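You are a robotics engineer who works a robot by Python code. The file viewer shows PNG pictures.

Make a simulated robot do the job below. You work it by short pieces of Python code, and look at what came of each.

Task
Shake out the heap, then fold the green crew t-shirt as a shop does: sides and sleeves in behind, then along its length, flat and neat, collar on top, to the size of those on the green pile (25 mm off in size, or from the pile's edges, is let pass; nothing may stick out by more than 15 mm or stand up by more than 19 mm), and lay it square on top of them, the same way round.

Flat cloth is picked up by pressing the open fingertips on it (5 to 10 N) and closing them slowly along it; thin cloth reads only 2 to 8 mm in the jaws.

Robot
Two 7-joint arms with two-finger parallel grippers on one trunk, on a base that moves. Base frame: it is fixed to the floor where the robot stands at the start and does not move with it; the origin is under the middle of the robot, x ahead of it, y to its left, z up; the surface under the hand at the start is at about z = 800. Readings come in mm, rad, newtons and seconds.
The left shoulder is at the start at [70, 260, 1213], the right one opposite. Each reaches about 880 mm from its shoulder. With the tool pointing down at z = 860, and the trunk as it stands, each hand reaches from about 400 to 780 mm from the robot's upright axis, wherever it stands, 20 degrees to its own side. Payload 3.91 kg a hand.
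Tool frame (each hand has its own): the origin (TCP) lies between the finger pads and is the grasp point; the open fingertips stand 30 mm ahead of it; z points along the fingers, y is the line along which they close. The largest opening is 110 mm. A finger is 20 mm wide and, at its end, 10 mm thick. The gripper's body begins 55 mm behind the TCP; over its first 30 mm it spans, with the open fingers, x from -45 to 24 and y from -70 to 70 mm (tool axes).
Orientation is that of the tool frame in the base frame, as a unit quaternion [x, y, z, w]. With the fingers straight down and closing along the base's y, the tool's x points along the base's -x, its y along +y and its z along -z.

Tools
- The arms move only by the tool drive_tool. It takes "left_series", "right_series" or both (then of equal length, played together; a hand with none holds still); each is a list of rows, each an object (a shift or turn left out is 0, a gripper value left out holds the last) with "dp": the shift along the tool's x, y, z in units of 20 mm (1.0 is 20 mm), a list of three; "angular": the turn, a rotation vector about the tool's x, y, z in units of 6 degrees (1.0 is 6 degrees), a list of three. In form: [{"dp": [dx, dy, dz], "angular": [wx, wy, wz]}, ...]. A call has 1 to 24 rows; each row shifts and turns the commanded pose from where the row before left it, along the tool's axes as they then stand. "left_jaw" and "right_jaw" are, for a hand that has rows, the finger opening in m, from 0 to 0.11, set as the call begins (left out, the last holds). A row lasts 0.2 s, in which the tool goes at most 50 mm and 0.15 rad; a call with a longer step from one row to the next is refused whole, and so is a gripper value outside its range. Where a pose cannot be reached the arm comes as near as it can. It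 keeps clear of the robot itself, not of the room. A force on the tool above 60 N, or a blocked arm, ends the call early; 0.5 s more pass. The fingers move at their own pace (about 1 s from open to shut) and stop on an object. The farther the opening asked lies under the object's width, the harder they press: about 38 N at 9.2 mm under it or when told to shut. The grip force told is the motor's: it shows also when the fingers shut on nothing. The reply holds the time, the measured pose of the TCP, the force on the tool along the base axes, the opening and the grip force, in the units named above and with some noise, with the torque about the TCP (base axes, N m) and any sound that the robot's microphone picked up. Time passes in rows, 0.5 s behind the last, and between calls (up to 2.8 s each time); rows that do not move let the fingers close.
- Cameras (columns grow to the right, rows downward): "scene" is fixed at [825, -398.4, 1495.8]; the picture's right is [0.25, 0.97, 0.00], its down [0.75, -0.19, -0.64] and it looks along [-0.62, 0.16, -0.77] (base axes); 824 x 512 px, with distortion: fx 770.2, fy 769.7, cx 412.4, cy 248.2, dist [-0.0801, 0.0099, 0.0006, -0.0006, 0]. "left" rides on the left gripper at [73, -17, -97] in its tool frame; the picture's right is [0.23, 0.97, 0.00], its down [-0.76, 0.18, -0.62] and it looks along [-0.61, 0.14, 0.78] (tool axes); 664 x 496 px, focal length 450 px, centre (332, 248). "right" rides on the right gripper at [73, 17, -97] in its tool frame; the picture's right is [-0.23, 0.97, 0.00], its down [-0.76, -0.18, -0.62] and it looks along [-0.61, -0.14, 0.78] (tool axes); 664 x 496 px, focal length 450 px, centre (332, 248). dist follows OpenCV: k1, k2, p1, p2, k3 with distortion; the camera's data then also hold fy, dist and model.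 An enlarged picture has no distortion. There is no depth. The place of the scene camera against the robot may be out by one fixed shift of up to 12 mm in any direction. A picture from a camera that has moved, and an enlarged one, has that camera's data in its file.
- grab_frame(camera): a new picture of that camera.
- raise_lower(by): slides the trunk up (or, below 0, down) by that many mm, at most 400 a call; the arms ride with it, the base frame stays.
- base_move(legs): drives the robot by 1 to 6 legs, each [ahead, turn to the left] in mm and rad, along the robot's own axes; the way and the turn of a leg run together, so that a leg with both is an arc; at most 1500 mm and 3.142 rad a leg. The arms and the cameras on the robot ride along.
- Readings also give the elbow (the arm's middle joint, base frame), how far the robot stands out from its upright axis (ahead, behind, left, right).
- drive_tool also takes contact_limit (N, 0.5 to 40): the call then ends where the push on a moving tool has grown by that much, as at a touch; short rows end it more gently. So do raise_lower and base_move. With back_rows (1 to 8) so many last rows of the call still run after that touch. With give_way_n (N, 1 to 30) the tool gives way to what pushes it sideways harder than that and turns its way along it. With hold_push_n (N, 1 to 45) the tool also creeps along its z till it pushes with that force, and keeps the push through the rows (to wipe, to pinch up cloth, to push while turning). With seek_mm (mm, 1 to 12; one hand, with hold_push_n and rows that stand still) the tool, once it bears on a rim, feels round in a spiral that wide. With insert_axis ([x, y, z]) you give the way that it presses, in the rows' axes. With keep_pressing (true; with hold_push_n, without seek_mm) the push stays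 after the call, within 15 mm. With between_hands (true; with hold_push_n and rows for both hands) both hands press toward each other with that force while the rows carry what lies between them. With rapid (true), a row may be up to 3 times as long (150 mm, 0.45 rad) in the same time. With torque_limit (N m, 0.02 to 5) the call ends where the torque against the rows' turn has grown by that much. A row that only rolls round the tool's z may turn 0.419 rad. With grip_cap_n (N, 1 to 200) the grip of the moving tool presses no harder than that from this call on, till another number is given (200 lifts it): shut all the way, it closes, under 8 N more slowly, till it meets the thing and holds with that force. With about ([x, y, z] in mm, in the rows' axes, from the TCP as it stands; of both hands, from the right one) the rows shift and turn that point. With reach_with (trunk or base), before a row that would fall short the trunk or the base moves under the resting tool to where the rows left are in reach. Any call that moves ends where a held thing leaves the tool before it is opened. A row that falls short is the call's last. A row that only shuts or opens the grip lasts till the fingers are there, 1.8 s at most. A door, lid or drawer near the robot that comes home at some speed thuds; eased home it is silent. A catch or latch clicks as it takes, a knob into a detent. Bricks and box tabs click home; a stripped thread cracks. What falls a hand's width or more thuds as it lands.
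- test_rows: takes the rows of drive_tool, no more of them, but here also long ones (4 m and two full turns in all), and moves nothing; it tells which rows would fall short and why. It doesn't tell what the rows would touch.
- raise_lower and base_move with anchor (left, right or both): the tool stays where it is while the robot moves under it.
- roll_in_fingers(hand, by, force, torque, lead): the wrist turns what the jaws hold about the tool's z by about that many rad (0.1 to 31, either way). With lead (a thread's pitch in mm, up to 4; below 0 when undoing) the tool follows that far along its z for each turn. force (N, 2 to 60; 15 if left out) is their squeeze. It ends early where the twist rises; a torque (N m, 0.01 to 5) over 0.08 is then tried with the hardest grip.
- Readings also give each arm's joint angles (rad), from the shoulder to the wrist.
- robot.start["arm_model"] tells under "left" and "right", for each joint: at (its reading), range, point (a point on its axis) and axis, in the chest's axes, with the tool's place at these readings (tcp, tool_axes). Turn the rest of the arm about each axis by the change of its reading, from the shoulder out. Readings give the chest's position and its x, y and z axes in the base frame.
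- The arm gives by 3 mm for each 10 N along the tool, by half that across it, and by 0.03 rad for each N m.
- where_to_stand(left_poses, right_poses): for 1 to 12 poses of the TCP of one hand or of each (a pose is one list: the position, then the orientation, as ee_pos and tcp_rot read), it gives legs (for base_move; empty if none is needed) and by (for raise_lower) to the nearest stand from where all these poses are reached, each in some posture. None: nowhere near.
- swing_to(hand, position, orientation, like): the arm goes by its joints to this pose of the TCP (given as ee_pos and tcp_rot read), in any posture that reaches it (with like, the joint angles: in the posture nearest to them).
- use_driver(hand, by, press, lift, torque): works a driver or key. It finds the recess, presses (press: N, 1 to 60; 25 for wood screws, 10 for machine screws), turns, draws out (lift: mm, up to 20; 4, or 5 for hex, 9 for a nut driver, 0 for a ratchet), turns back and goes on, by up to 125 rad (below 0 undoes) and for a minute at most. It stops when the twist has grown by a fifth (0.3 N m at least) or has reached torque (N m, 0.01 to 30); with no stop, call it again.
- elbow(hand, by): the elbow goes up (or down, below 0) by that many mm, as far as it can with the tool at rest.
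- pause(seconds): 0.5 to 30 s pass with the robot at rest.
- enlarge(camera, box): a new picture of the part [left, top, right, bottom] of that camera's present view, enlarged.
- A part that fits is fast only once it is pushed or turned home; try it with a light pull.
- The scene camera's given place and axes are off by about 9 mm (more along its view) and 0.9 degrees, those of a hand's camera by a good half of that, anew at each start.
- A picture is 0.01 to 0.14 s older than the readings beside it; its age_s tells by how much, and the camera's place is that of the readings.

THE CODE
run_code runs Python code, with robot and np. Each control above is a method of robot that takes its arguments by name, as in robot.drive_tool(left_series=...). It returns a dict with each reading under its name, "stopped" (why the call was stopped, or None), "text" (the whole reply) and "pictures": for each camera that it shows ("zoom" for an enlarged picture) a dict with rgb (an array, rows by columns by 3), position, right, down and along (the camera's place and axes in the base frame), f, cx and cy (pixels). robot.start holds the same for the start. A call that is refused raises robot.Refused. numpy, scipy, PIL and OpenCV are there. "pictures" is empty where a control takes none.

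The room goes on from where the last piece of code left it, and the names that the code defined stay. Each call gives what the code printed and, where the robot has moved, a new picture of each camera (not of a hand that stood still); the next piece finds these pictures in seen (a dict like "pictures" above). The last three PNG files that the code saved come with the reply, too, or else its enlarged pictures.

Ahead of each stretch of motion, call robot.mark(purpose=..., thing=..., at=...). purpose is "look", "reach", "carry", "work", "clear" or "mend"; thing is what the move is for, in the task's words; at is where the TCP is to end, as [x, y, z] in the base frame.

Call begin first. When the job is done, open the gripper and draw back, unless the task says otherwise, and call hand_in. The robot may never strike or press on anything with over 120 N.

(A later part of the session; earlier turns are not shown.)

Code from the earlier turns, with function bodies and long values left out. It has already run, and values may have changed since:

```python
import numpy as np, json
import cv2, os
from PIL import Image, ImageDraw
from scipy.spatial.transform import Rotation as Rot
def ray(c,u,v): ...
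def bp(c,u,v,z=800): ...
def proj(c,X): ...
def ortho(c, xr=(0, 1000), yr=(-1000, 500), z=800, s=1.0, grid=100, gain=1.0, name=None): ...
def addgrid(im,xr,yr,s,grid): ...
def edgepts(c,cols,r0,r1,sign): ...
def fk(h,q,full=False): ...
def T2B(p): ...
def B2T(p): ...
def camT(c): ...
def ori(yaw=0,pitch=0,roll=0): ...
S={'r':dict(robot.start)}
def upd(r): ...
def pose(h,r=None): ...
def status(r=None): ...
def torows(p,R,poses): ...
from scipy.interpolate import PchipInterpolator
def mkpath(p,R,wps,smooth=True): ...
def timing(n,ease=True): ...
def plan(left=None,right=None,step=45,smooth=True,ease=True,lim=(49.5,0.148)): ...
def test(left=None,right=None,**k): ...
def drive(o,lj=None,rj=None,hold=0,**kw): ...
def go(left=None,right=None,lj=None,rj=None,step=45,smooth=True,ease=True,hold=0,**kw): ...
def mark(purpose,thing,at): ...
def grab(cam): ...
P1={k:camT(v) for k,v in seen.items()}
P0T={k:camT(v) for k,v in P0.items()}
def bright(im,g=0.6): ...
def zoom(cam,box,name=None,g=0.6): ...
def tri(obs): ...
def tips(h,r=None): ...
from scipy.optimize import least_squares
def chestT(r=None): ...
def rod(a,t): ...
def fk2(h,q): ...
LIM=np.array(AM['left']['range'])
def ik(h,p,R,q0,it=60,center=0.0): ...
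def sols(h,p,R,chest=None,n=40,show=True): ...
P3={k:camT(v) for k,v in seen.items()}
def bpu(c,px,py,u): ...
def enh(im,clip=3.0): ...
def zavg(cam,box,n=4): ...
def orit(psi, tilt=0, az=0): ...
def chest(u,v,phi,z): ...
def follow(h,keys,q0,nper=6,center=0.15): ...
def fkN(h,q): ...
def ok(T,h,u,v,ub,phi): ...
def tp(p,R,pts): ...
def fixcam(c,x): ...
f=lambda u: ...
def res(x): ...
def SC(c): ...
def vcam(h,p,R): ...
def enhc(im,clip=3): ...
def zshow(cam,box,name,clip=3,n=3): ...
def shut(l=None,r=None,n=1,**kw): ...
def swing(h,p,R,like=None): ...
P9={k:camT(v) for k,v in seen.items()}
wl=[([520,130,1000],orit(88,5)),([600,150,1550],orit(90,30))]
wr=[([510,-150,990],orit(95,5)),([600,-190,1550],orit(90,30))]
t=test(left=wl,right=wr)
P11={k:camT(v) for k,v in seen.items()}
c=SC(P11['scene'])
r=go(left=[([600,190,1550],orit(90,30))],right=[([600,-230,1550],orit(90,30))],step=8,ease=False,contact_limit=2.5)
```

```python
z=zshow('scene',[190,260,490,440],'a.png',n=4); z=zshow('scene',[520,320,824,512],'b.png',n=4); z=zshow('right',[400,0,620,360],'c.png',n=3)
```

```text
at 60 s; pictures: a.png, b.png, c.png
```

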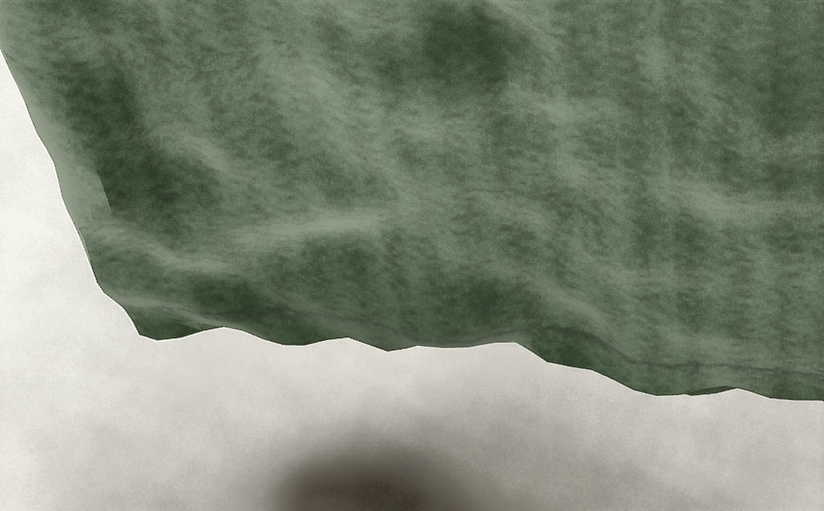

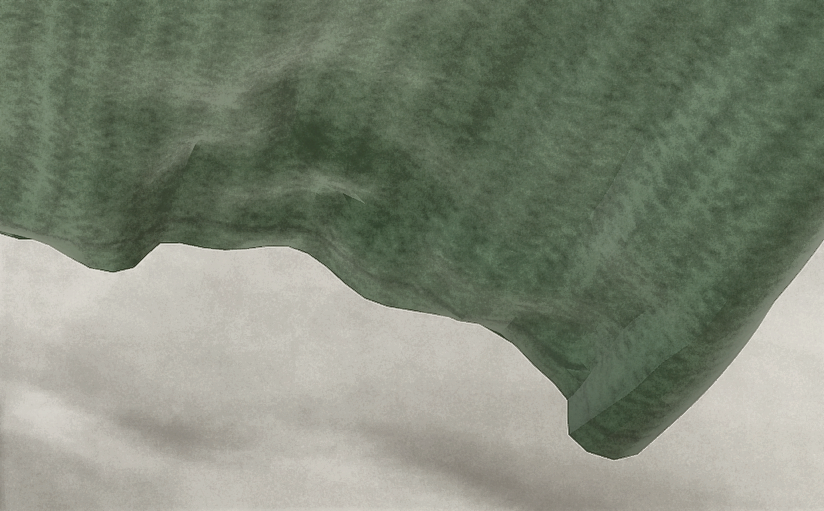

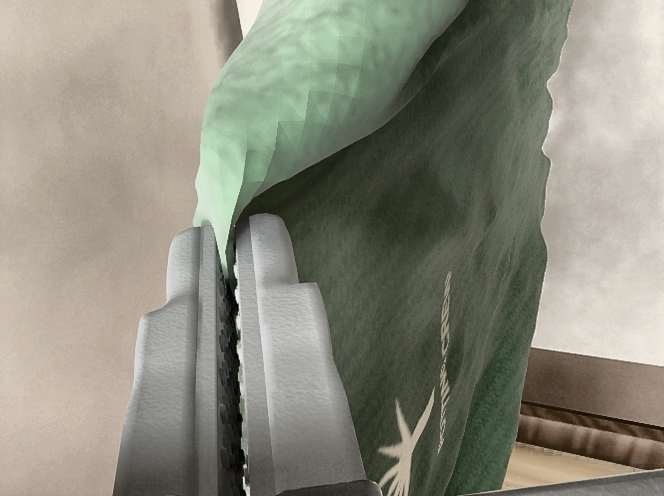

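```python
o={}
for h,v in (('left',183),('right',-222)):
    p,R=pose(h); b=np.array([600,v,1550.]); up=b+[25,0,55]; dn=b+[-35,0,-55]
    o[h]=torows(p,R,[(x,R) for x in [up,dn,dn,up,dn,dn,b,b]])
t=robot.test_rows(left_series=o['left'],right_series=o['right']); print(t['text'])
if 'every row' in t['text']:
    mark('work','shake out the green crew t-shirt',[600,-222,1550])
    drive(o,rapid=True); status()
```

```text
every row is in reach
t 62.4 stopped None
  left [ 598.2  182.6 1550.4] z [ 0.5  -0.   -0.87] y [-0.87  0.   -0.5 ] open 2.6 grip 37.6 F [-0.3 -2.5 -0.3] q [ 2.72  0.38 -2.02  1.77 -1.26  0.53 -1.8 ] elb [ 319.  376. 1737.]
  right [ 598.  -222.3 1551.1] z [ 0.5  -0.   -0.86] y [-0.86 -0.   -0.5 ] open 2.4 grip 37.9 F [-0.2  1.9 -0.2] q [ 2.76  0.46 -2.08  1.8  -1.26  0.52  1.27] elb [ 307. -403. 1732.]
  base [93.7 -0.6] 0.6 chest z 1412.1
at 63 s; pictures: scene, right, left
```

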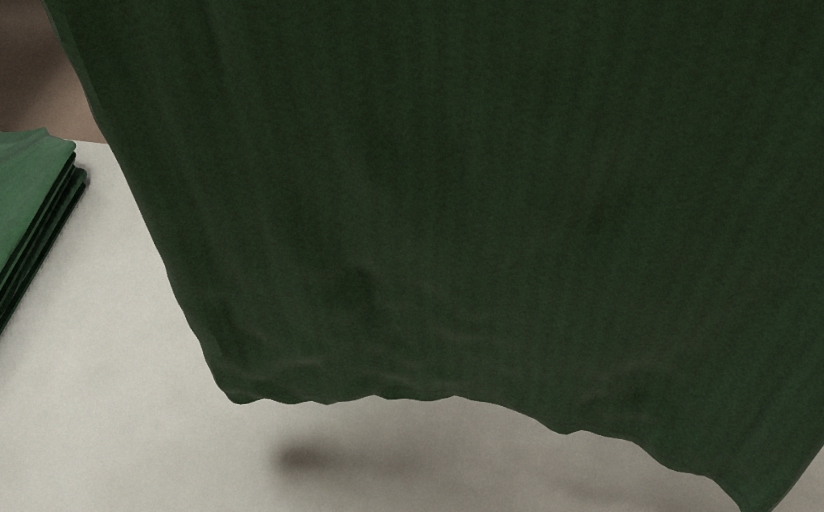

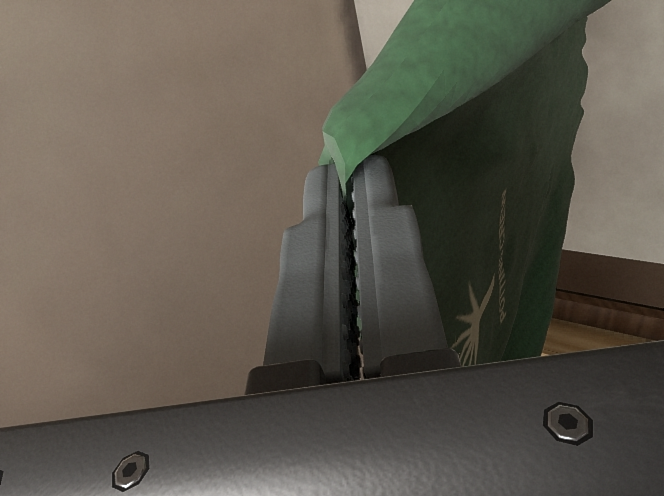

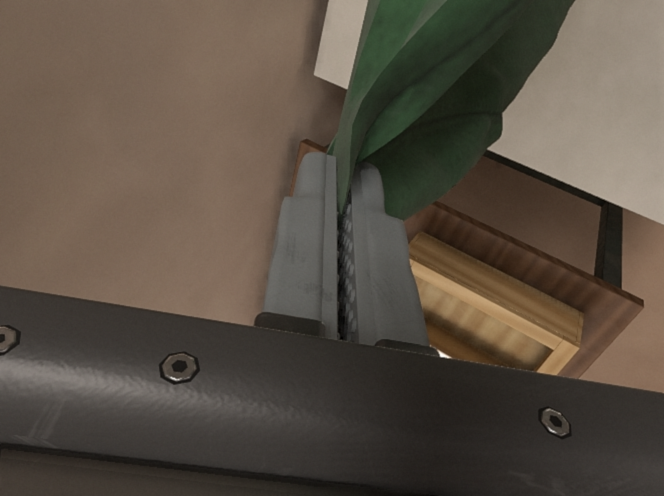

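```python
def tiltv(psi,tu,tv):
    t=np.hypot(tu,tv); return orit(psi,t,np.degrees(np.arctan2(tv,tu)))
def pairpose(k):
    # k: centre u,v,z, pair angle, width, left tilt(u,v), right tilt(u,v)
    cu,cv,cz,ang,w,lu,lv,ru,rv=k[:9]; a=np.radians(ang); d=np.array([-np.sin(a),np.cos(a),0])*w/2; c=np.array([cu,cv,cz])
    Rl=tiltv(90+ang,lu,lv); Rr=tiltv(90+ang,ru,rv)
    return (c+d-20*Rl[:,2],Rl),(c-d-20*Rr[:,2],Rr)
def vtest(seq):
    # seq: list of (leftpose,rightpose,chest) ; pretend chest poses by moving the targets
    cp,cR=chestT(); L=[];Rr=[]
    for l,r,ch in seq:
        M=cR@ch[1].T
        if l is not None: L.append((cp+M@(np.array(l[0],float)-ch[0]),M@l[1]))
        if r is not None: Rr.append((cp+M@(np.array(r[0],float)-ch[0]),M@r[1]))
    a={}
    if L: a['left_series']=torows(*pose('left'),L)
    if Rr: a['right_series']=torows(*pose('right'),Rr)
    return robot.test_rows(**a)['text']
def laytest(ub,ph1,ph2,z1,z2,uc=600,vend=-315):
    cA=chest(ub,15,ph1,1412); cB=chest(ub,15,ph1,z1); cM=chest(ub,15,(ph1+ph2)/2,z1); cC=chest(ub,15,ph2,z1); cD=chest(ub,15,ph2,z2)
    K=[([630,230,1535,45,403,28,12,30,20],cA),([610,320,1535,70,403,20,10,32,30],cA),([uc,370,1535,90,403,15,10,32,38],cA),
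       ([uc,370,1535-(1412-z1),90,403,15,10,32,38],cB),([uc,220,1290,90,403,5,0,20,25],cB),([uc,60,1140,90,403,0,-5,12,12],cB),([uc,-90,1010,90,403,0,-18,10,8],cB),
       ([uc,-90,1010,90,403,0,-18,10,8],cM),([uc,-90,1010,90,403,0,-18,10,8],cC),([uc,-90,1010,90,403,0,-18,10,8],cD),([uc,-220,880,90,403,0,-20,10,0],cD),([uc,vend,815,90,403,0,-22,12,0],cD)]
    return vtest([(*pairpose(k),c) for k,c in K])
for a in [(180,18,-22,1320,1320),(180,18,-22,1320,1250),(150,20,-20,1320,1250),(200,20,-25,1320,1320)]:
    print(a,laytest(*a))
```

```text
(180, 18, -22, 1320, 1320) left hand would fall short: row 2, 3, 4, 6, 7, 8, 9 (row 2: joint 1, 5 at its end (1 is at the shoulder); short by 33.0 mm and 0.209 rad; another posture of the arm reaches the last pose; with reach_with the robot looks for a place from which the rows are in reach)
right hand would fall short: row 12 (row 12: joint 3 at its end (1 is at the shoulder); short by 20.0 mm and 0.0 rad; another posture of the arm reaches the last pose; with reach_with the robot looks for a place from which the rows are in reach)
(180, 18, -22, 1320, 1250) left hand would fall short: row 2, 3, 4, 6, 7, 8, 9, 10 (row 2: joint 1, 5 at its end (1 is at the shoulder); short by 33.0 mm and 0.209 rad; another posture of the arm reaches the last pose; with reach_with the robot looks for a place from which the rows are in reach)
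(150, 20, -20, 1320, 1250) left hand would fall short: row 3, 4, 7, 10 (row 3: joint 1, 5 at its end (1 is at the shoulder); short by 10.0 mm and 0.122 rad; another posture of the arm reaches the last pose; with reach_with the robot looks for a place from which the rows are in reach)
right hand would fall short: row 9, 10 (row 9: joint 2 at its end (1 is at the shoulder); short by 15.0 mm and 0.017 rad; another posture of the arm reaches the last pose; with reach_with the robot looks for a place from which the rows are in reach)
(200, 20, -25, 1320, 1320) left hand would fall short: row 2, 3, 4, 5, 6, 7, 8, 9, 10, 11, 12 (row 2: joint 1, 5 at its end (1 is at the shoulder); short by 33.0 mm and 0.209 rad; another posture of the arm reaches the last pose; with reach_with the robot looks for a place from which the rows are in reach)
right hand would fall short: row 9, 10 (row 9: joint 2 at its end (1 is at the shoulder); short by 5.0 mm and 0.0 rad; another posture of the arm reaches the last pose; with reach_with the robot looks for a place from which the rows are in reach)
at 67 s; pictures: scene
```

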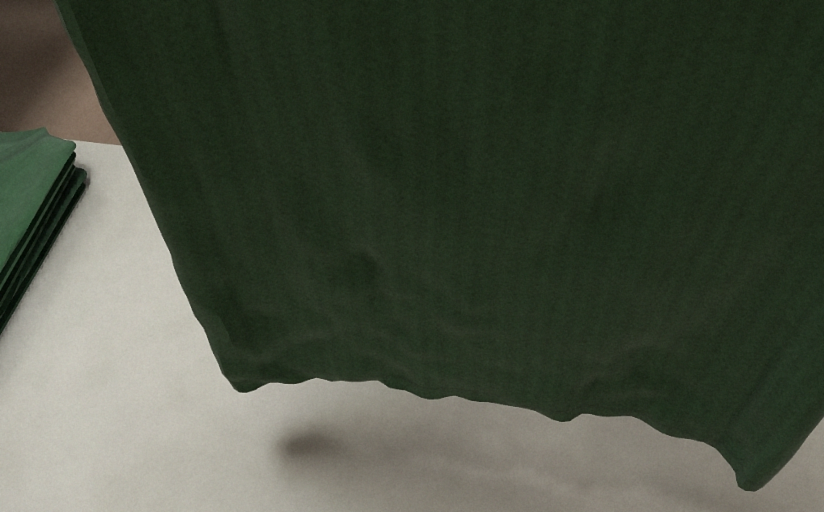

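```python
def opt_tilt(h,pin,psi,ch,q0,t0=(0,0),wt=1.0,off=20,mg=0.22,pref=(0,0)):
    pp=ch[1].T@(np.array(pin,float)-ch[0]); q0=np.array(q0,float)
    def res(x):
        q=x[:7]; P,Q,pts,axs=fk2(h,q); Rw=ch[1].T@tiltv(psi,x[7]*57.3+1e-6,x[8]*57.3)
        lo=np.maximum(0,LIM[:,0]+mg-q); hi=np.maximum(0,q-LIM[:,1]+mg); lo[3]=max(0,0.55-q[3])
        return np.r_[(P+off*Q[:,2]-pp)/3,Rot.from_matrix(Rw@Q.T).as_rotvec()*60,(lo+hi)*18,wt*(x[7:]-np.radians(pref))*2.0,(x[7:]-np.radians(t0))*0.8,(q-q0)*0.25]
    s=least_squares(res,np.r_[q0,np.radians(t0)],max_nfev=40)
    q=s.x[:7]; return q,np.degrees(s.x[7:]),np.linalg.norm(s.fun[:3])*3,np.min(np.minimum(q-LIM[:,0],LIM[:,1]-q))
def solve_lay(K,show=True):
    q={h:S['r'][h+'_joint angles'] for h in ('left','right')}; t={'left':(30,0),'right':(30,0)}; out=[]; worst=9
    for (cu,cv,cz,ang,w),ch in K:
        a=np.radians(ang); d=np.array([-np.sin(a),np.cos(a),0])*w/2; c=np.array([cu,cv,cz]); s=''
        for h,sg in (('left',1),('right',-1)):
            q[h],t[h],e,m=opt_tilt(h,c+sg*d,90+ang,ch,q[h],t[h],wt=1.5 if cz<900 else 0.7); s+=f' | {h[0]} tilt {np.round(t[h])} e {e:.0f} m {m:.2f}'; worst=min(worst,m)
        out.append(([cu,cv,cz,ang,w,*t['left'],*t['right']],ch))
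        if show: print(np.round(c),ang,s)
    return out,worst
def layK(ub,ph1,ph2,z1,z2,uc=620,vend=-310,vb=5):
    cA=chest(ub,vb,ph1,1412); cB=chest(ub,vb,ph1,z1); cM=chest(ub,vb,(ph1+ph2)/2,z1); cC=chest(ub,vb,ph2,z1); cD=chest(ub,vb,ph2,z2)
    return [([620,250,1535,50,403],cA),([uc,365,1535,90,403],cA),([uc,365,1535-(1412-z1),90,403],cB),([uc,220,1290,90,403],cB),([uc,60,1140,90,403],cB),([uc,-70,1025,90,403],cB),
       ([uc,-70,1025,90,403],cM),([uc,-70,1025,90,403],cC),([uc,-70,1025,90,403],cD),([uc,-210,890,90,403],cD),([uc,vend,815,90,403],cD)]
for a in [(130,20,-18,1340,1250),(170,20,-15,1340,1340)]:
    print(a); K,w=solve_lay(layK(*a)); print(vtest([(*pairpose(k),c) for k,c in K]))
```

```text
(130, 20, -18, 1340, 1250)
[ 620  250 1535] 50  | l tilt [ 17. -16.] e 0 m 0.22 | r tilt [18. 11.] e 0 m 0.22
[ 620  365 1535] 90  | l tilt [ 13. -24.] e 0 m 0.22 | r tilt [24. 50.] e 0 m 0.21
[ 620  365 1463] 90  | l tilt [ 13. -24.] e 0 m 0.22 | r tilt [22. 51.] e 0 m 0.21
[ 620  220 1290] 90  | l tilt [ 2. -6.] e 0 m 0.22 | r tilt [ 9. 18.] e 0 m 0.22
[ 620   60 1140] 90  | l tilt [-1. -3.] e 0 m 0.22 | r tilt [1. 4.] e 0 m 0.22
[ 620  -70 1025] 90  | l tilt [ -5. -29.] e 0 m 0.21 | r tilt [-1.  1.] e 0 m 0.22
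[ 620  -70 1025] 90  | l tilt [ -4. -10.] e 0 m 0.22 | r tilt [4. 2.] e 0 m 0.22
[ 620  -70 1025] 90  | l tilt [-2. -2.] e 0 m 0.22 | r tilt [27. 20.] e 0 m 0.22
[ 620  -70 1025] 90  | l tilt [-2.  2.] e 0 m 0.22 | r tilt [26. 19.] e 0 m 0.22
[ 620 -210  890] 90  | l tilt [-7. -9.] e 0 m 0.21 | r tilt [19.  9.] e 0 m 0.21
[ 620 -310  815] 90  | l tilt [ -7. -26.] e 0 m 0.20 | r tilt [24.  2.] e 0 m 0.22
every row is in reach
(170, 20, -15, 1340, 1340)
[ 620  250 1535] 50  | l tilt [ 19. -22.] e 0 m 0.22 | r tilt [15.  8.] e 0 m 0.22
[ 620  365 1535] 90  | l tilt [ 15. -28.] e 0 m 0.22 | r tilt [18. 47.] e 0 m 0.21
[ 620  365 1463] 90  | l tilt [ 14. -29.] e 0 m 0.22 | r tilt [16. 48.] e 0 m 0.21
[ 620  220 1290] 90  | l tilt [-9. -5.] e 0 m 0.22 | r tilt [ 6. 15.] e 0 m 0.22
[ 620   60 1140] 90  | l tilt [-4. -3.] e 0 m 0.22 | r tilt [0. 3.] e 0 m 0.22
[ 620  -70 1025] 90  | l tilt [ -8. -30.] e 0 m 0.21 | r tilt [-1.  0.] e 0 m 0.22
[ 620  -70 1025] 90  | l tilt [ -8. -14.] e 0 m 0.22 | r tilt [2. 1.] e 0 m 0.22
[ 620  -70 1025] 90  | l tilt [-4. -2.] e 0 m 0.22 | r tilt [16. 14.] e 0 m 0.22
[ 620  -70 1025] 90  | l tilt [-4. -2.] e 0 m 0.22 | r tilt [16. 13.] e 0 m 0.22
[ 620 -210  890] 90  | l tilt [ -8. -14.] e 0 m 0.21 | r tilt [11.  5.] e 0 m 0.22
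[ 620 -310  815] 90  | l tilt [  0. -30.] e 0 m 0.20 | r tilt [19.  1.] e 0 m 0.22
every row is in reach
at 67 s; pictures: scene
```

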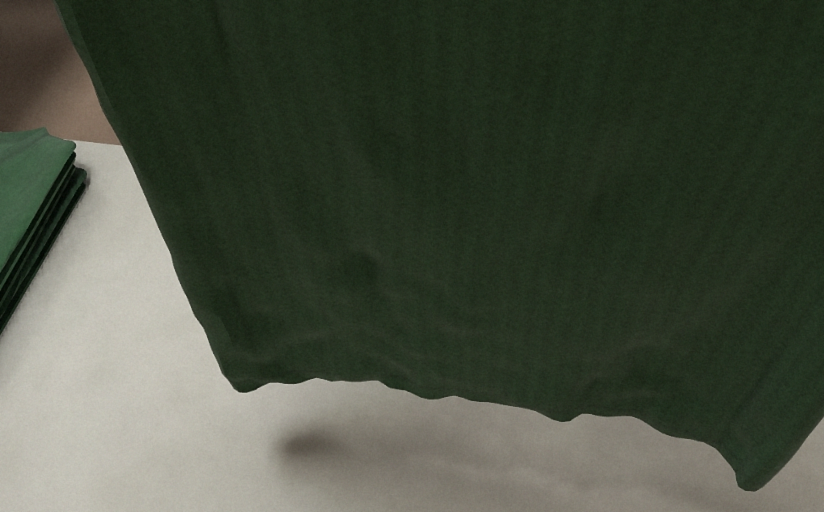

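```python
c=P0T['left']
for px in [(425,22),(495,88),(600,235),(640,285),(660,280)]:
    print(px,[np.round(bp(c,*px,z)[:2]).tolist() for z in (0,200,400,700)])
a=cv2.resize(bright(c['rgb'][0:380,380:664],0.5),None,fx=2,fy=2)
b=cv2.resize(bright(P1['left']['rgb'][0:120,380:664],0.5),None,fx=2,fy=2); d=cv2.resize(bright(P9['right']['rgb'][230:380,440:664],0.5),(568,380))
Image.fromarray(np.hstack([a,np.vstack([b,d,np.zeros((140,568,3),np.uint8)])])).save('a.png')
Image.fromarray(bright(P3['scene']['rgb'][0:250,350:824],0.5)).resize((948,500)).save('b.png')
for px in [(605,222),(600,295)]: print(px,[np.round(bp(P11['left'],*px,z)[:2]).tolist() for z in (0,400,700)])
```

```text
(425, 22) [[303.0, 361.0], [293.0, 306.0], [283.0, 250.0], [268.0, 166.0]]
(495, 88) [[303.0, 612.0], [293.0, 513.0], [283.0, 413.0], [268.0, 264.0]]
(600, 235) [[404.0, 1249.0], [376.0, 1039.0], [349.0, 829.0], [308.0, 514.0]]
(640, 285) [[441.0, 1558.0], [407.0, 1294.0], [373.0, 1031.0], [322.0, 635.0]]
(660, 280) [[386.0, 1590.0], [362.0, 1321.0], [337.0, 1052.0], [301.0, 648.0]]
(605, 222) [[232.0, 732.0], [314.0, 572.0], [375.0, 453.0]]
(600, 295) [[95.0, 992.0], [210.0, 770.0], [297.0, 602.0]]
at 67 s; pictures: a.png, b.png
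```

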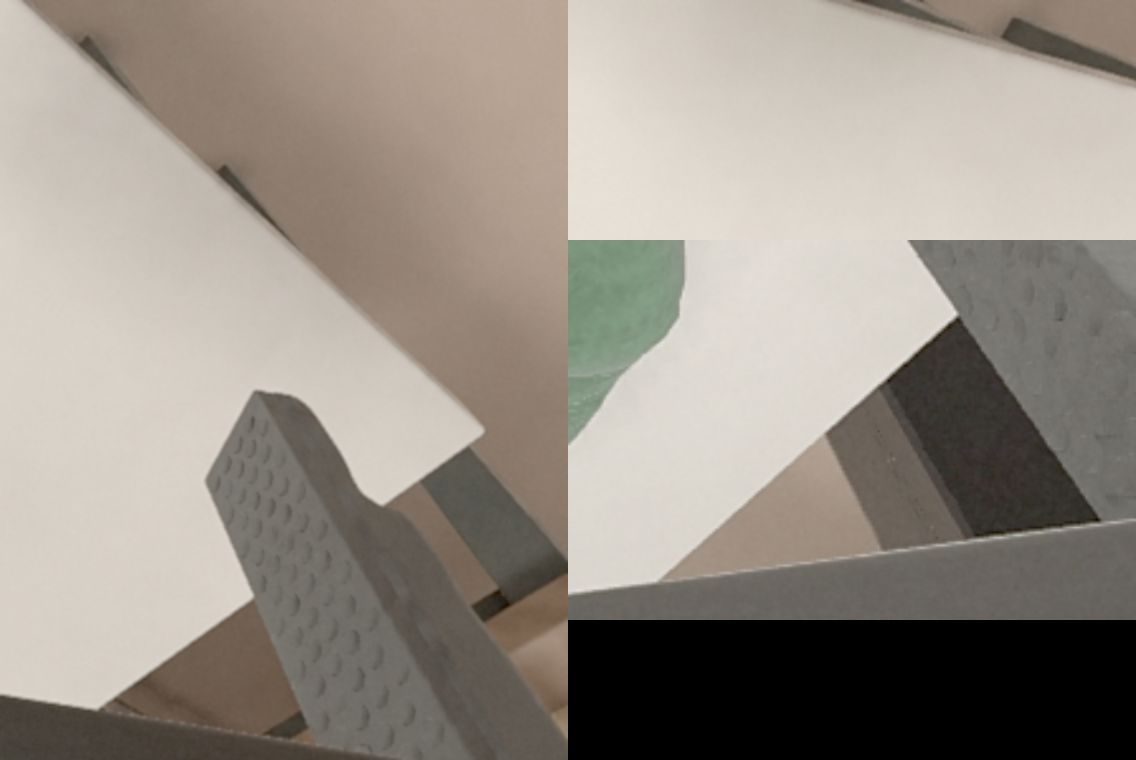

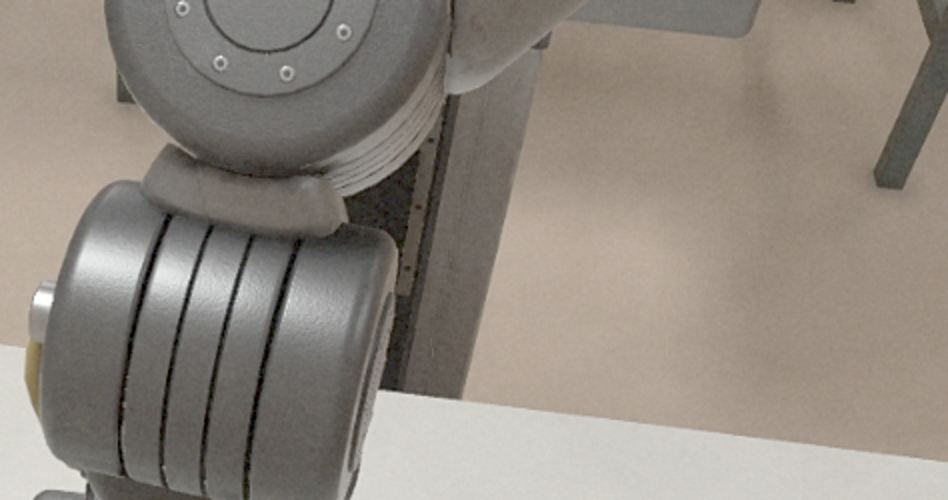

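```python
uc=610; W=403
cA=chest(94,-1,22,1412); cB=chest(94,-1,22,1345); cM=chest(135,7,2,1345); cC=chest(172,2,-17,1345)
tl,tr=(-5,-26),(16,14)
K=[([590,280,1535,55,W,18,-10,24,22],cA),([uc,355,1535,90,W,13,-20,26,48],cA),([uc,355,1468,90,W,13,-20,26,48],cB),([uc,220,1300,90,W,3,-12,18,26],cB),([uc,60,1150,90,W,-2,-15,14,14],cB),
   ([uc,-70,1030,90,W,*tl,*tr],cB),([uc,-70,1030,90,W,*tl,*tr],cM),([uc,-70,1030,90,W,*tl,*tr],cC),([uc,-215,895,90,W,-6,-24,15,6],cC),([uc,-320,815,90,W,-3,-30,18,0],cC)]
print(vtest([(*pairpose(k),c) for k,c in K]))
```

```text
left hand would fall short: row 8 (row 8: joint 4 at its end (1 is at the shoulder); short by 16.0 mm and 0.052 rad; another posture of the arm reaches the last pose; with reach_with the robot looks for a place from which the rows are in reach)
at 67 s; pictures: scene
```

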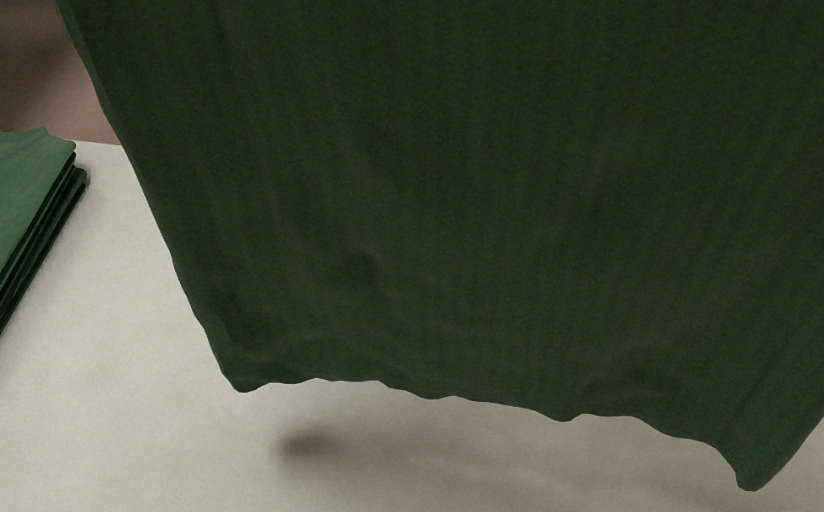

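```python
def cur_pair():
    (pl,Rl),(pr,Rr)=pose('left'),pose('right'); a=pl+20*Rl[:,2]; b=pr+20*Rr[:,2]; d=a-b
    ang=np.degrees(np.arctan2(-d[0],d[1]))
    def tv(R):
        z=R[:,2]; t=np.degrees(np.arccos(-z[2])); n=np.hypot(z[0],z[1])+1e-9; return [t*z[0]/n,t*z[1]/n]
    return [*((a+b)/2),ang,np.linalg.norm(d),*tv(Rl),*tv(Rr)]
def pairplan(keys,step=40,ease=True,fn=None,k0=None):
    fn=fn or pairpose
    Kk=np.array([k0 or cur_pair()]+keys,float); ps=[fn(k) for k in Kk]
    d=[max(max(np.linalg.norm(ps[i+1][j][0]-ps[i][j][0]),333*Rot.from_matrix(ps[i][j][1].T@ps[i+1][j][1]).magnitude()) for j in (0,1)) for i in range(len(ps)-1)]
    s=np.r_[0,np.cumsum(d)]; f=PchipInterpolator(s/s[-1],Kk); n=int(np.ceil(s[-1]/step))
    while True:
        P=[fn(f(t)) for t in timing(n,ease)]
        o={'left':torows(*pose('left'),[p[0] for p in P]),'right':torows(*pose('right'),[p[1] for p in P])}
        if all(np.linalg.norm(r['dp'])*20<=min(49.5,step*1.15) and np.linalg.norm(r['angular'])*np.radians(6)<=0.148 for rs in o.values() for r in rs): return o
        n+=1
def testo(o):
    n=len(next(iter(o.values())))
    if n>24:
        oo={}
        for h,rows in o.items():
            p,R=pose(h); P=[]
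            for r in rows:
                p=p+R@np.array(r['dp'])*20; R=R@Rot.from_rotvec(np.array(r.get('angular',[0,0,0]))*np.radians(6)).as_matrix(); P.append((p,R))
            idx=np.unique(np.round(np.linspace(0,n-1,24)).astype(int)); oo[h]=torows(*pose(h),[P[i] for i in idx])
        o=oo
    t=robot.test_rows(**{h+'_series':v for h,v in o.items()})['text']; print(n,'rows:',t); return 'every row' in t
mark('carry','the green crew t-shirt, to lay it face down on the table',[800,340,1550])
r=upd(robot.base_move(legs=[[0,float(np.radians(21.4))]])); status(); print(np.round(cur_pair(),1))
o=pairplan([[590,280,1540,55,W,18,-10,24,22],[uc,345,1540,90,W,13,-20,26,48]],step=38)
if testo(o): drive(o); status()
```

```text
t 68.9 stopped None
  left [ 498.3  355.9 1549.6] z [ 0.47  0.18 -0.87] y [-0.81 -0.31 -0.5 ] open 2.6 grip 37.8 F [ 0.6 -2.3 -0.7] q [ 2.72  0.38 -2.02  1.77 -1.26  0.52 -1.8 ] elb [ 166.  433. 1737.]
  right [ 645.4  -21.5 1551. ] z [ 0.47  0.18 -0.87] y [-0.81 -0.31 -0.5 ] open 2.4 grip 38.0 F [-1.   1.6 -0.6] q [ 2.76  0.46 -2.08  1.8  -1.26  0.52  1.27] elb [ 439. -297. 1732.]
  base [86.7  2.2] 21.5 chest z 1412.1
[ 581.2  170.8 1533.    21.3  405.    28.    10.8   28.1   10.9]
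13 rows: every row is in reach
t 72.5 stopped None
  left [ 404.6  351.5 1558.3] z [ 0.22 -0.34 -0.91] y [-0.04 -0.94  0.34] open 2.6 grip 38.2 F [ 1.  -0.4 -0.4] q [ 2.68  0.67 -1.88  1.77 -1.28  1.01 -0.61] elb [ 119.  519. 1690.]
  right [ 803.4  330.2 1551.8] z [ 0.39  0.71 -0.58] y [ 0.17 -0.68 -0.71] open 2.4 grip 38.1 F [-1.3  0.7 -0.3] q [ 2.15 -0.19 -2.29  0.46 -0.44  0.74  0.25] elb [ 512.  -10. 1595.]
  base [86.7  2.2] 21.5 chest z 1412.2
at 73 s; pictures: scene, right, left
```

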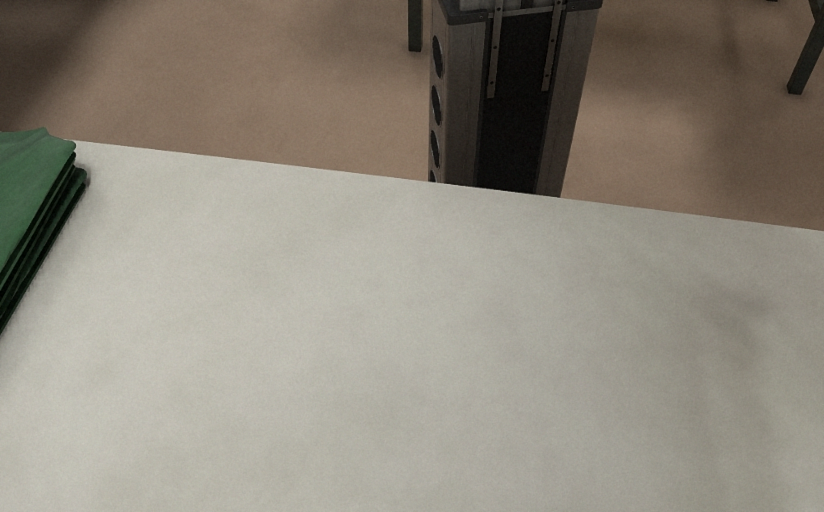

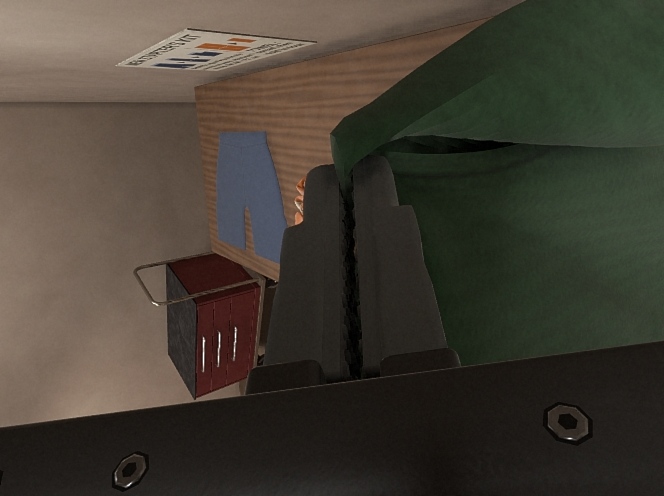

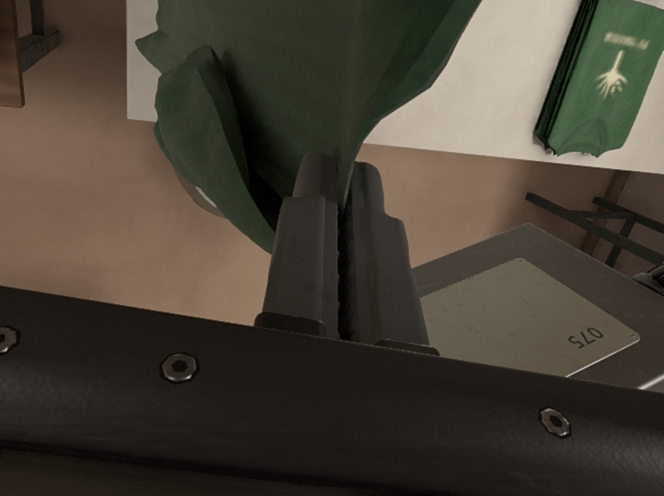

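```python
P13={k:camT(v) for k,v in seen.items()}
zp=zoom('left',[500,0,664,170],'a.png')
Image.fromarray(ortho(zp,(250,700),(-850,-450),z=858,s=1.6,gain=1.5,grid=50)).save('b.png')
cB=chest(86.7,2.2,21.5,1345); cM=chest(130,10,2,1345); cC=chest(170,4,-17,1345)
for tl,vs in (((-5,-20),-70),((-5,-24),-90),((-3,-22),-80)):
    h_=1030-(-70-vs)
    K=[([uc,345,1473,90,W,13,-20,26,48],cB),([uc,215,1305,90,W,3,-12,18,26],cB),([uc,60,1150,90,W,-2,-15,14,14],cB),
       ([uc,vs,h_,90,W,*tl,*tr],cB),([uc,vs,h_,90,W,*tl,*tr],cM),([uc,vs,h_,90,W,*tl,*tr],cC),([uc,-215,895,90,W,-6,-24,15,6],cC),([uc,-325,815,90,W,-3,-30,18,0],cC)]
    print(tl,vs,vtest([(*pairpose(k),c) for k,c in K]))
```

```text
(-5, -20) -70 every row is in reach
(-5, -24) -90 every row is in reach
(-3, -22) -80 every row is in reach
at 76 s; pictures: scene, a.png, b.png
```

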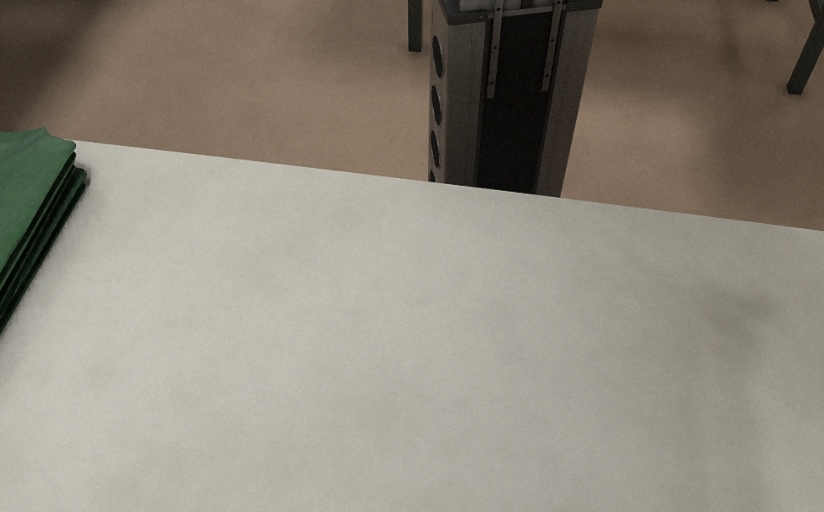

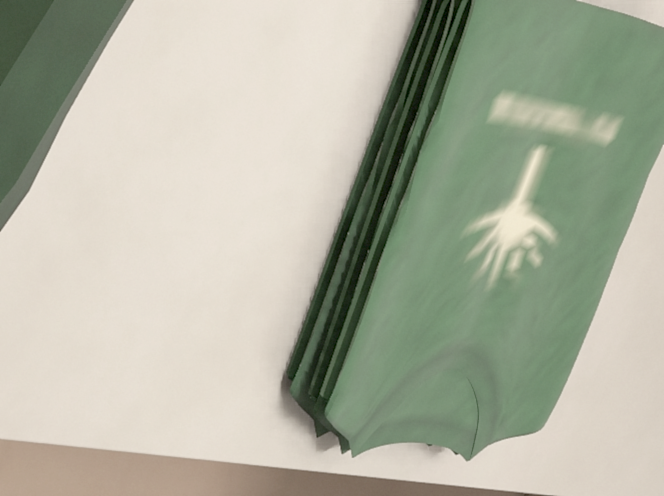

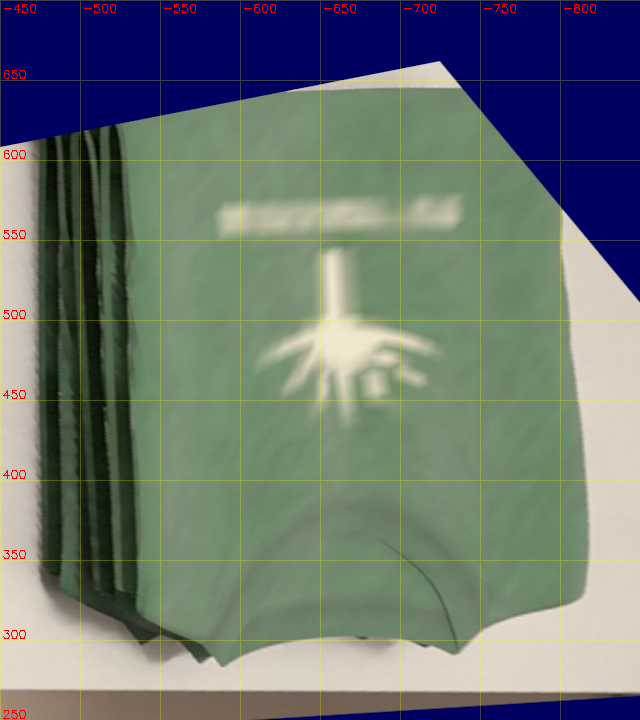

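```python
mark('work','lay the green crew t-shirt face down on the table',[uc+W/2,-80,1035])
r=upd(robot.raise_lower(by=-67))
tl=(-3,-22)
o=pairplan([[uc,315,1425,90,W,10,-18,24,43],[uc,205,1305,90,W,3,-12,18,26],[uc,55,1155,90,W,-2,-15,15,14],[uc,-80,1025,90,W,*tl,*tr]],step=36)
if testo(o): drive(o); status()
```

```text
18 rows: every row is in reach
t 82.3 stopped None
  left [ 408.5  -73.8 1044.2] z [-0.05 -0.38 -0.92] y [ 0.01 -0.93  0.38] open 2.6 grip 37.9 F [1.5 0.1 0.5] q [ 1.72 -0.37 -1.92  1.82 -0.76  0.    0.24] elb [ 436.  242. 1386.]
  right [ 807.6  -83.7 1041.7] z [ 0.27  0.24 -0.93] y [ 0.03 -0.97 -0.24] open 2.4 grip 38.0 F [-1.6  0.4  0.1] q [ 1.76  0.73 -2.15  1.54 -0.79 -0.01 -0.37] elb [ 612. -325. 1385.]
  base [86.7  2.2] 21.5 chest z 1344.7
at 82 s; pictures: scene, right, left
```

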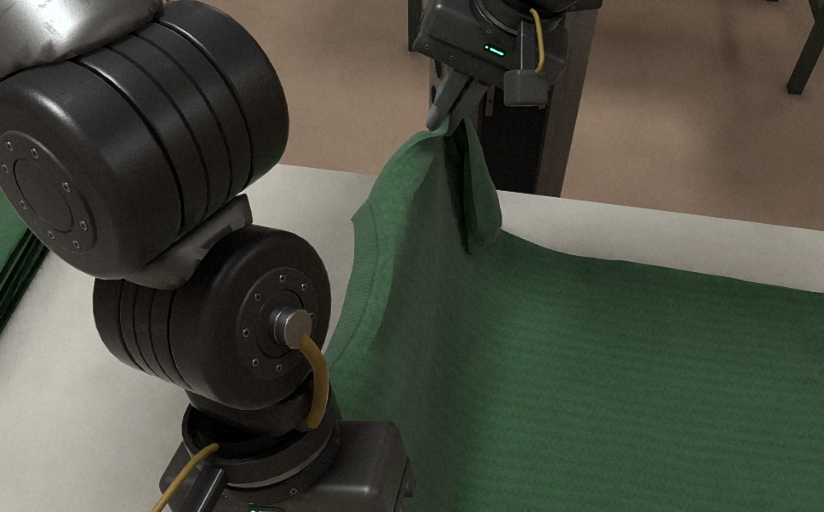

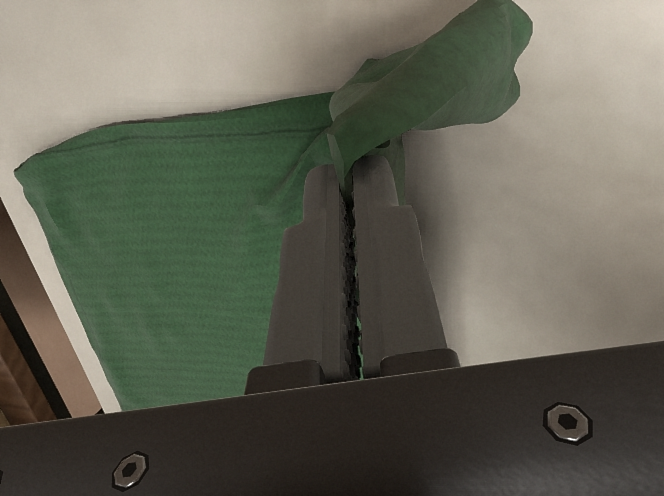

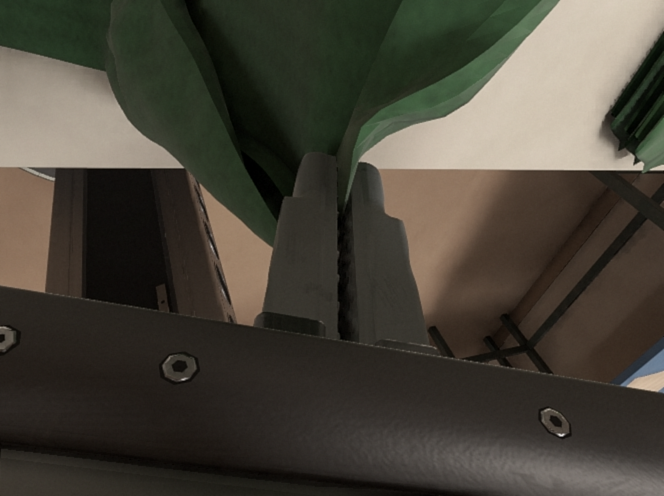

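```python
P14={k:camT(v) for k,v in seen.items()}
print('hem',np.round(bp(P14['right'],[15,120,330],[172,411,93],803)))
print('floor things',np.round(bp(P14['left'],[432,487,503,20],[327,339,316,170],0)))
print('P13 floor',np.round(bp(P13['left'],[527,595,585],[196,200,255],0)))
r=upd(robot.base_move(legs=[[85,float(np.radians(-38.5))]],anchor='both')); status(); print(np.round(cur_pair(),1))
```

```text
hem [[807. 352. 803.]
 [477. 362. 803.]
 [830. -10. 803.]]
floor things [[-1354. -1580.     0.]
 [-1625. -2157.     0.]
 [-1378. -2139.     0.]
 [ -282.   194.     0.]]
P13 floor [[ -121. -1551.     0.]
 [ -125. -2101.    -0.]
 [ -493. -2245.     0.]]
t 90.0 stopped None
  left [ 408.4  -73.  1043.9] z [-0.06 -0.37 -0.93] y [ 0.01 -0.93  0.37] open 2.6 grip 38.3 F [ 1.2 -0.2 -0.5] q [ 1.84 -0.2  -2.12  2.51 -0.77 -0.64  1.18] elb [ 627.   31. 1426.]
  right [ 807.3  -82.  1041.6] z [ 0.27  0.24 -0.93] y [ 0.04 -0.97 -0.24] open 2.4 grip 38.4 F [-0.9  0.3 -0.6] q [ 1.65 -0.2  -2.07  0.98 -0.8   0.25 -0.53] elb [ 542. -274. 1360.]
  base [173.  -1.] -17.0 chest z 1344.9
[ 610.   -78.8 1024.2   90.5  405.5   -3.4  -21.9   16.    14.3]
at 90 s; pictures: scene
```

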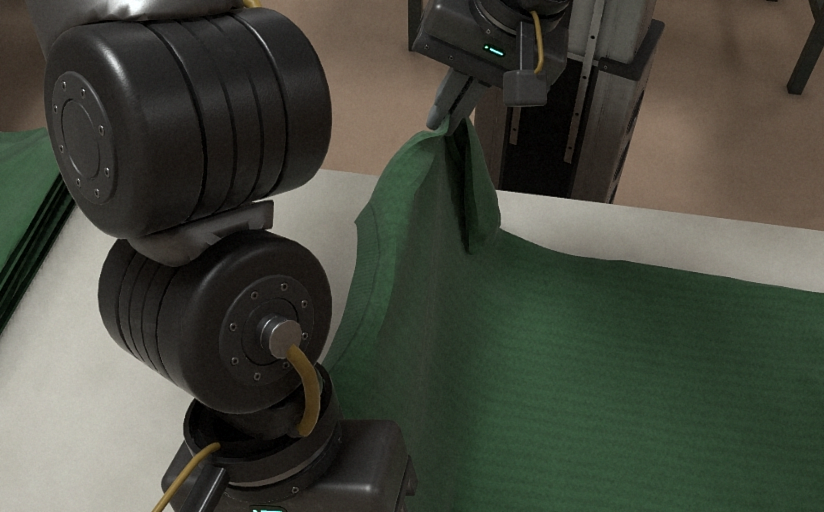

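```python
o=pairplan([[uc,-200,950,90,W,-6,-24,15,6],[uc,-318,885,90,W,-3,-29,17,0],[uc,-326,850,90,W,-3,-30,18,0],[uc,-324,818,90,W,-3,-30,18,0]],step=30)
if testo(o):
    mark('work','lay the green crew t-shirt face down on the table',[uc+W/2,-324,837])
    drive(o); status()
```

```text
13 rows: every row is in reach
t 94.1 stopped None
  left [ 410.5 -314.   835.4] z [-0.05 -0.5  -0.86] y [ 0.01 -0.86  0.5 ] open 2.6 grip 37.5 F [ 0.9 -0.9  0.7] q [ 0.98 -0.3  -1.96  1.3  -0.62 -0.54  0.05] elb [ 547.   14. 1140.]
  right [ 804.8 -323.9  837.6] z [ 0.31 -0.   -0.95] y [-0. -1.  0.] open 2.4 grip 37.9 F [-0.3  0.1  1.3] q [ 1.25 -0.05 -2.29  0.49 -0.62  0.23 -0.96] elb [ 512. -326. 1207.]
  base [173.  -1.] -17.0 chest z 1345.6
at 94 s; pictures: scene, right, left
```

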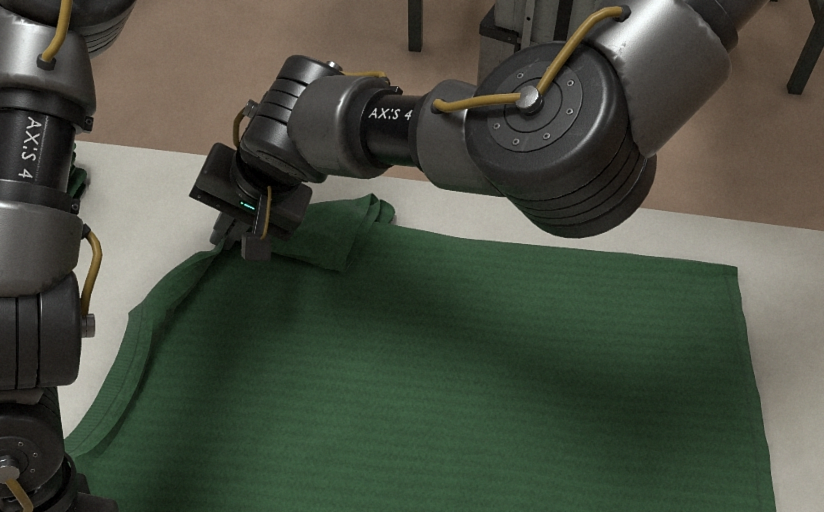

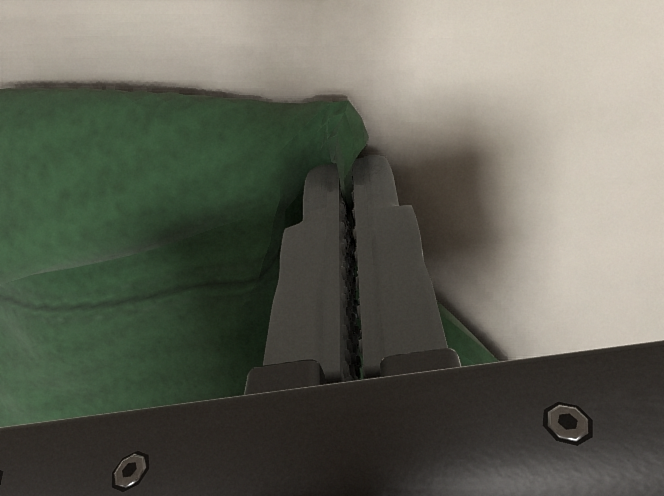

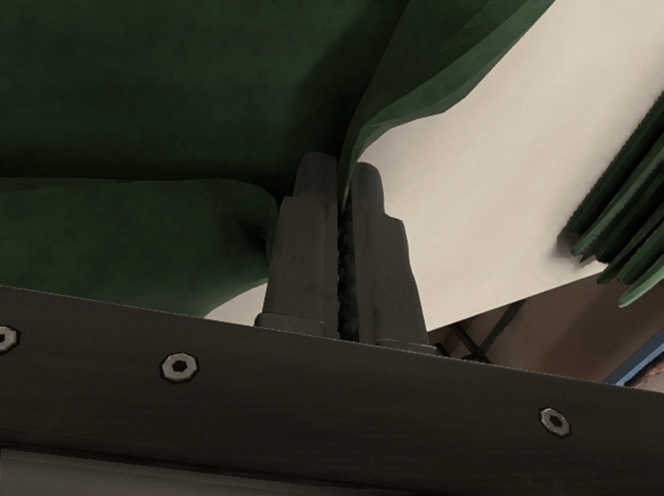

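```python
def pre(p,R,dphi):
    # where a pose must be now so that it is (p,R) after the base has turned by dphi on the spot
    b=S['r']['robot x, y, heading']; c=B2T([b[0],b[1],0]); M=Rot.from_euler('z',-dphi,degrees=True).as_matrix()
    return (c+M@(np.array(p,float)-c),M@R)
pl,Rl=pose('left'); pr,Rr=pose('right')
wl=[(pl+[0,8,50],Rl),([520,-180,990],orit(200,10,-90)),pre([790,330,1080],orit(265),18)]
wr=[(pr+[0,0,50],Rr),([770,-400,980],orit(140,12,0)),pre([810,-330,1080],orit(90,8,0),18)]
o=plan(wl,wr)
if testo(o):
    mark('clear','the green crew t-shirt, laid flat',wr[-1][0])
    shut(l=30,r=30); drive(o); status()
    mark('reach','far sleeve and far hem corner of the t-shirt',[810,-330,1080])
    upd(robot.base_move(legs=[[0,float(np.radians(18))]])); status()
```

```text
19 rows: every row is in reach
t 104.5 stopped None
  left [ 861.4  122.3 1082. ] z [-0.  0. -1.] y [ 0.92 -0.39 -0.01] open 29.6 grip 0.1 F [-0.2 -0.1  0.2] q [ 1.8   0.47 -2.1   1.24 -1.24  0.33  0.66] elb [ 687.  275. 1409.]
  right [ 679.5 -512.2 1080.4] z [ 0.13 -0.04 -0.99] y [-0.94  0.3  -0.13] open 30.4 grip 0.0 F [-0.1  0.3  0.5] q [ 1.74  0.61 -1.94  1.31 -1.24  0.12  0.73] elb [ 418. -545. 1389.]
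  base [173.  -1.] -17.0 chest z 1345.2
t 106.4 stopped None
  left [ 790.8  331.4 1081. ] z [-0.  0. -1.] y [ 1.   -0.08 -0.  ] open 29.6 grip 0.1 F [ 0.4 -0.   0. ] q [ 1.8   0.47 -2.1   1.24 -1.24  0.32  0.66] elb [ 577.  421. 1408.]
  right [ 814.4 -327.8 1080.6] z [ 0.13  0.   -0.99] y [-0.99 -0.01 -0.13] open 30.4 grip 0.1 F [-0.1  0.3  0.5] q [ 1.74  0.61 -1.93  1.31 -1.24  0.11  0.73] elb [ 576. -442. 1389.]
  base [171.8   1.4] 1.4 chest z 1345.1
at 106 s; pictures: scene, right, left
```

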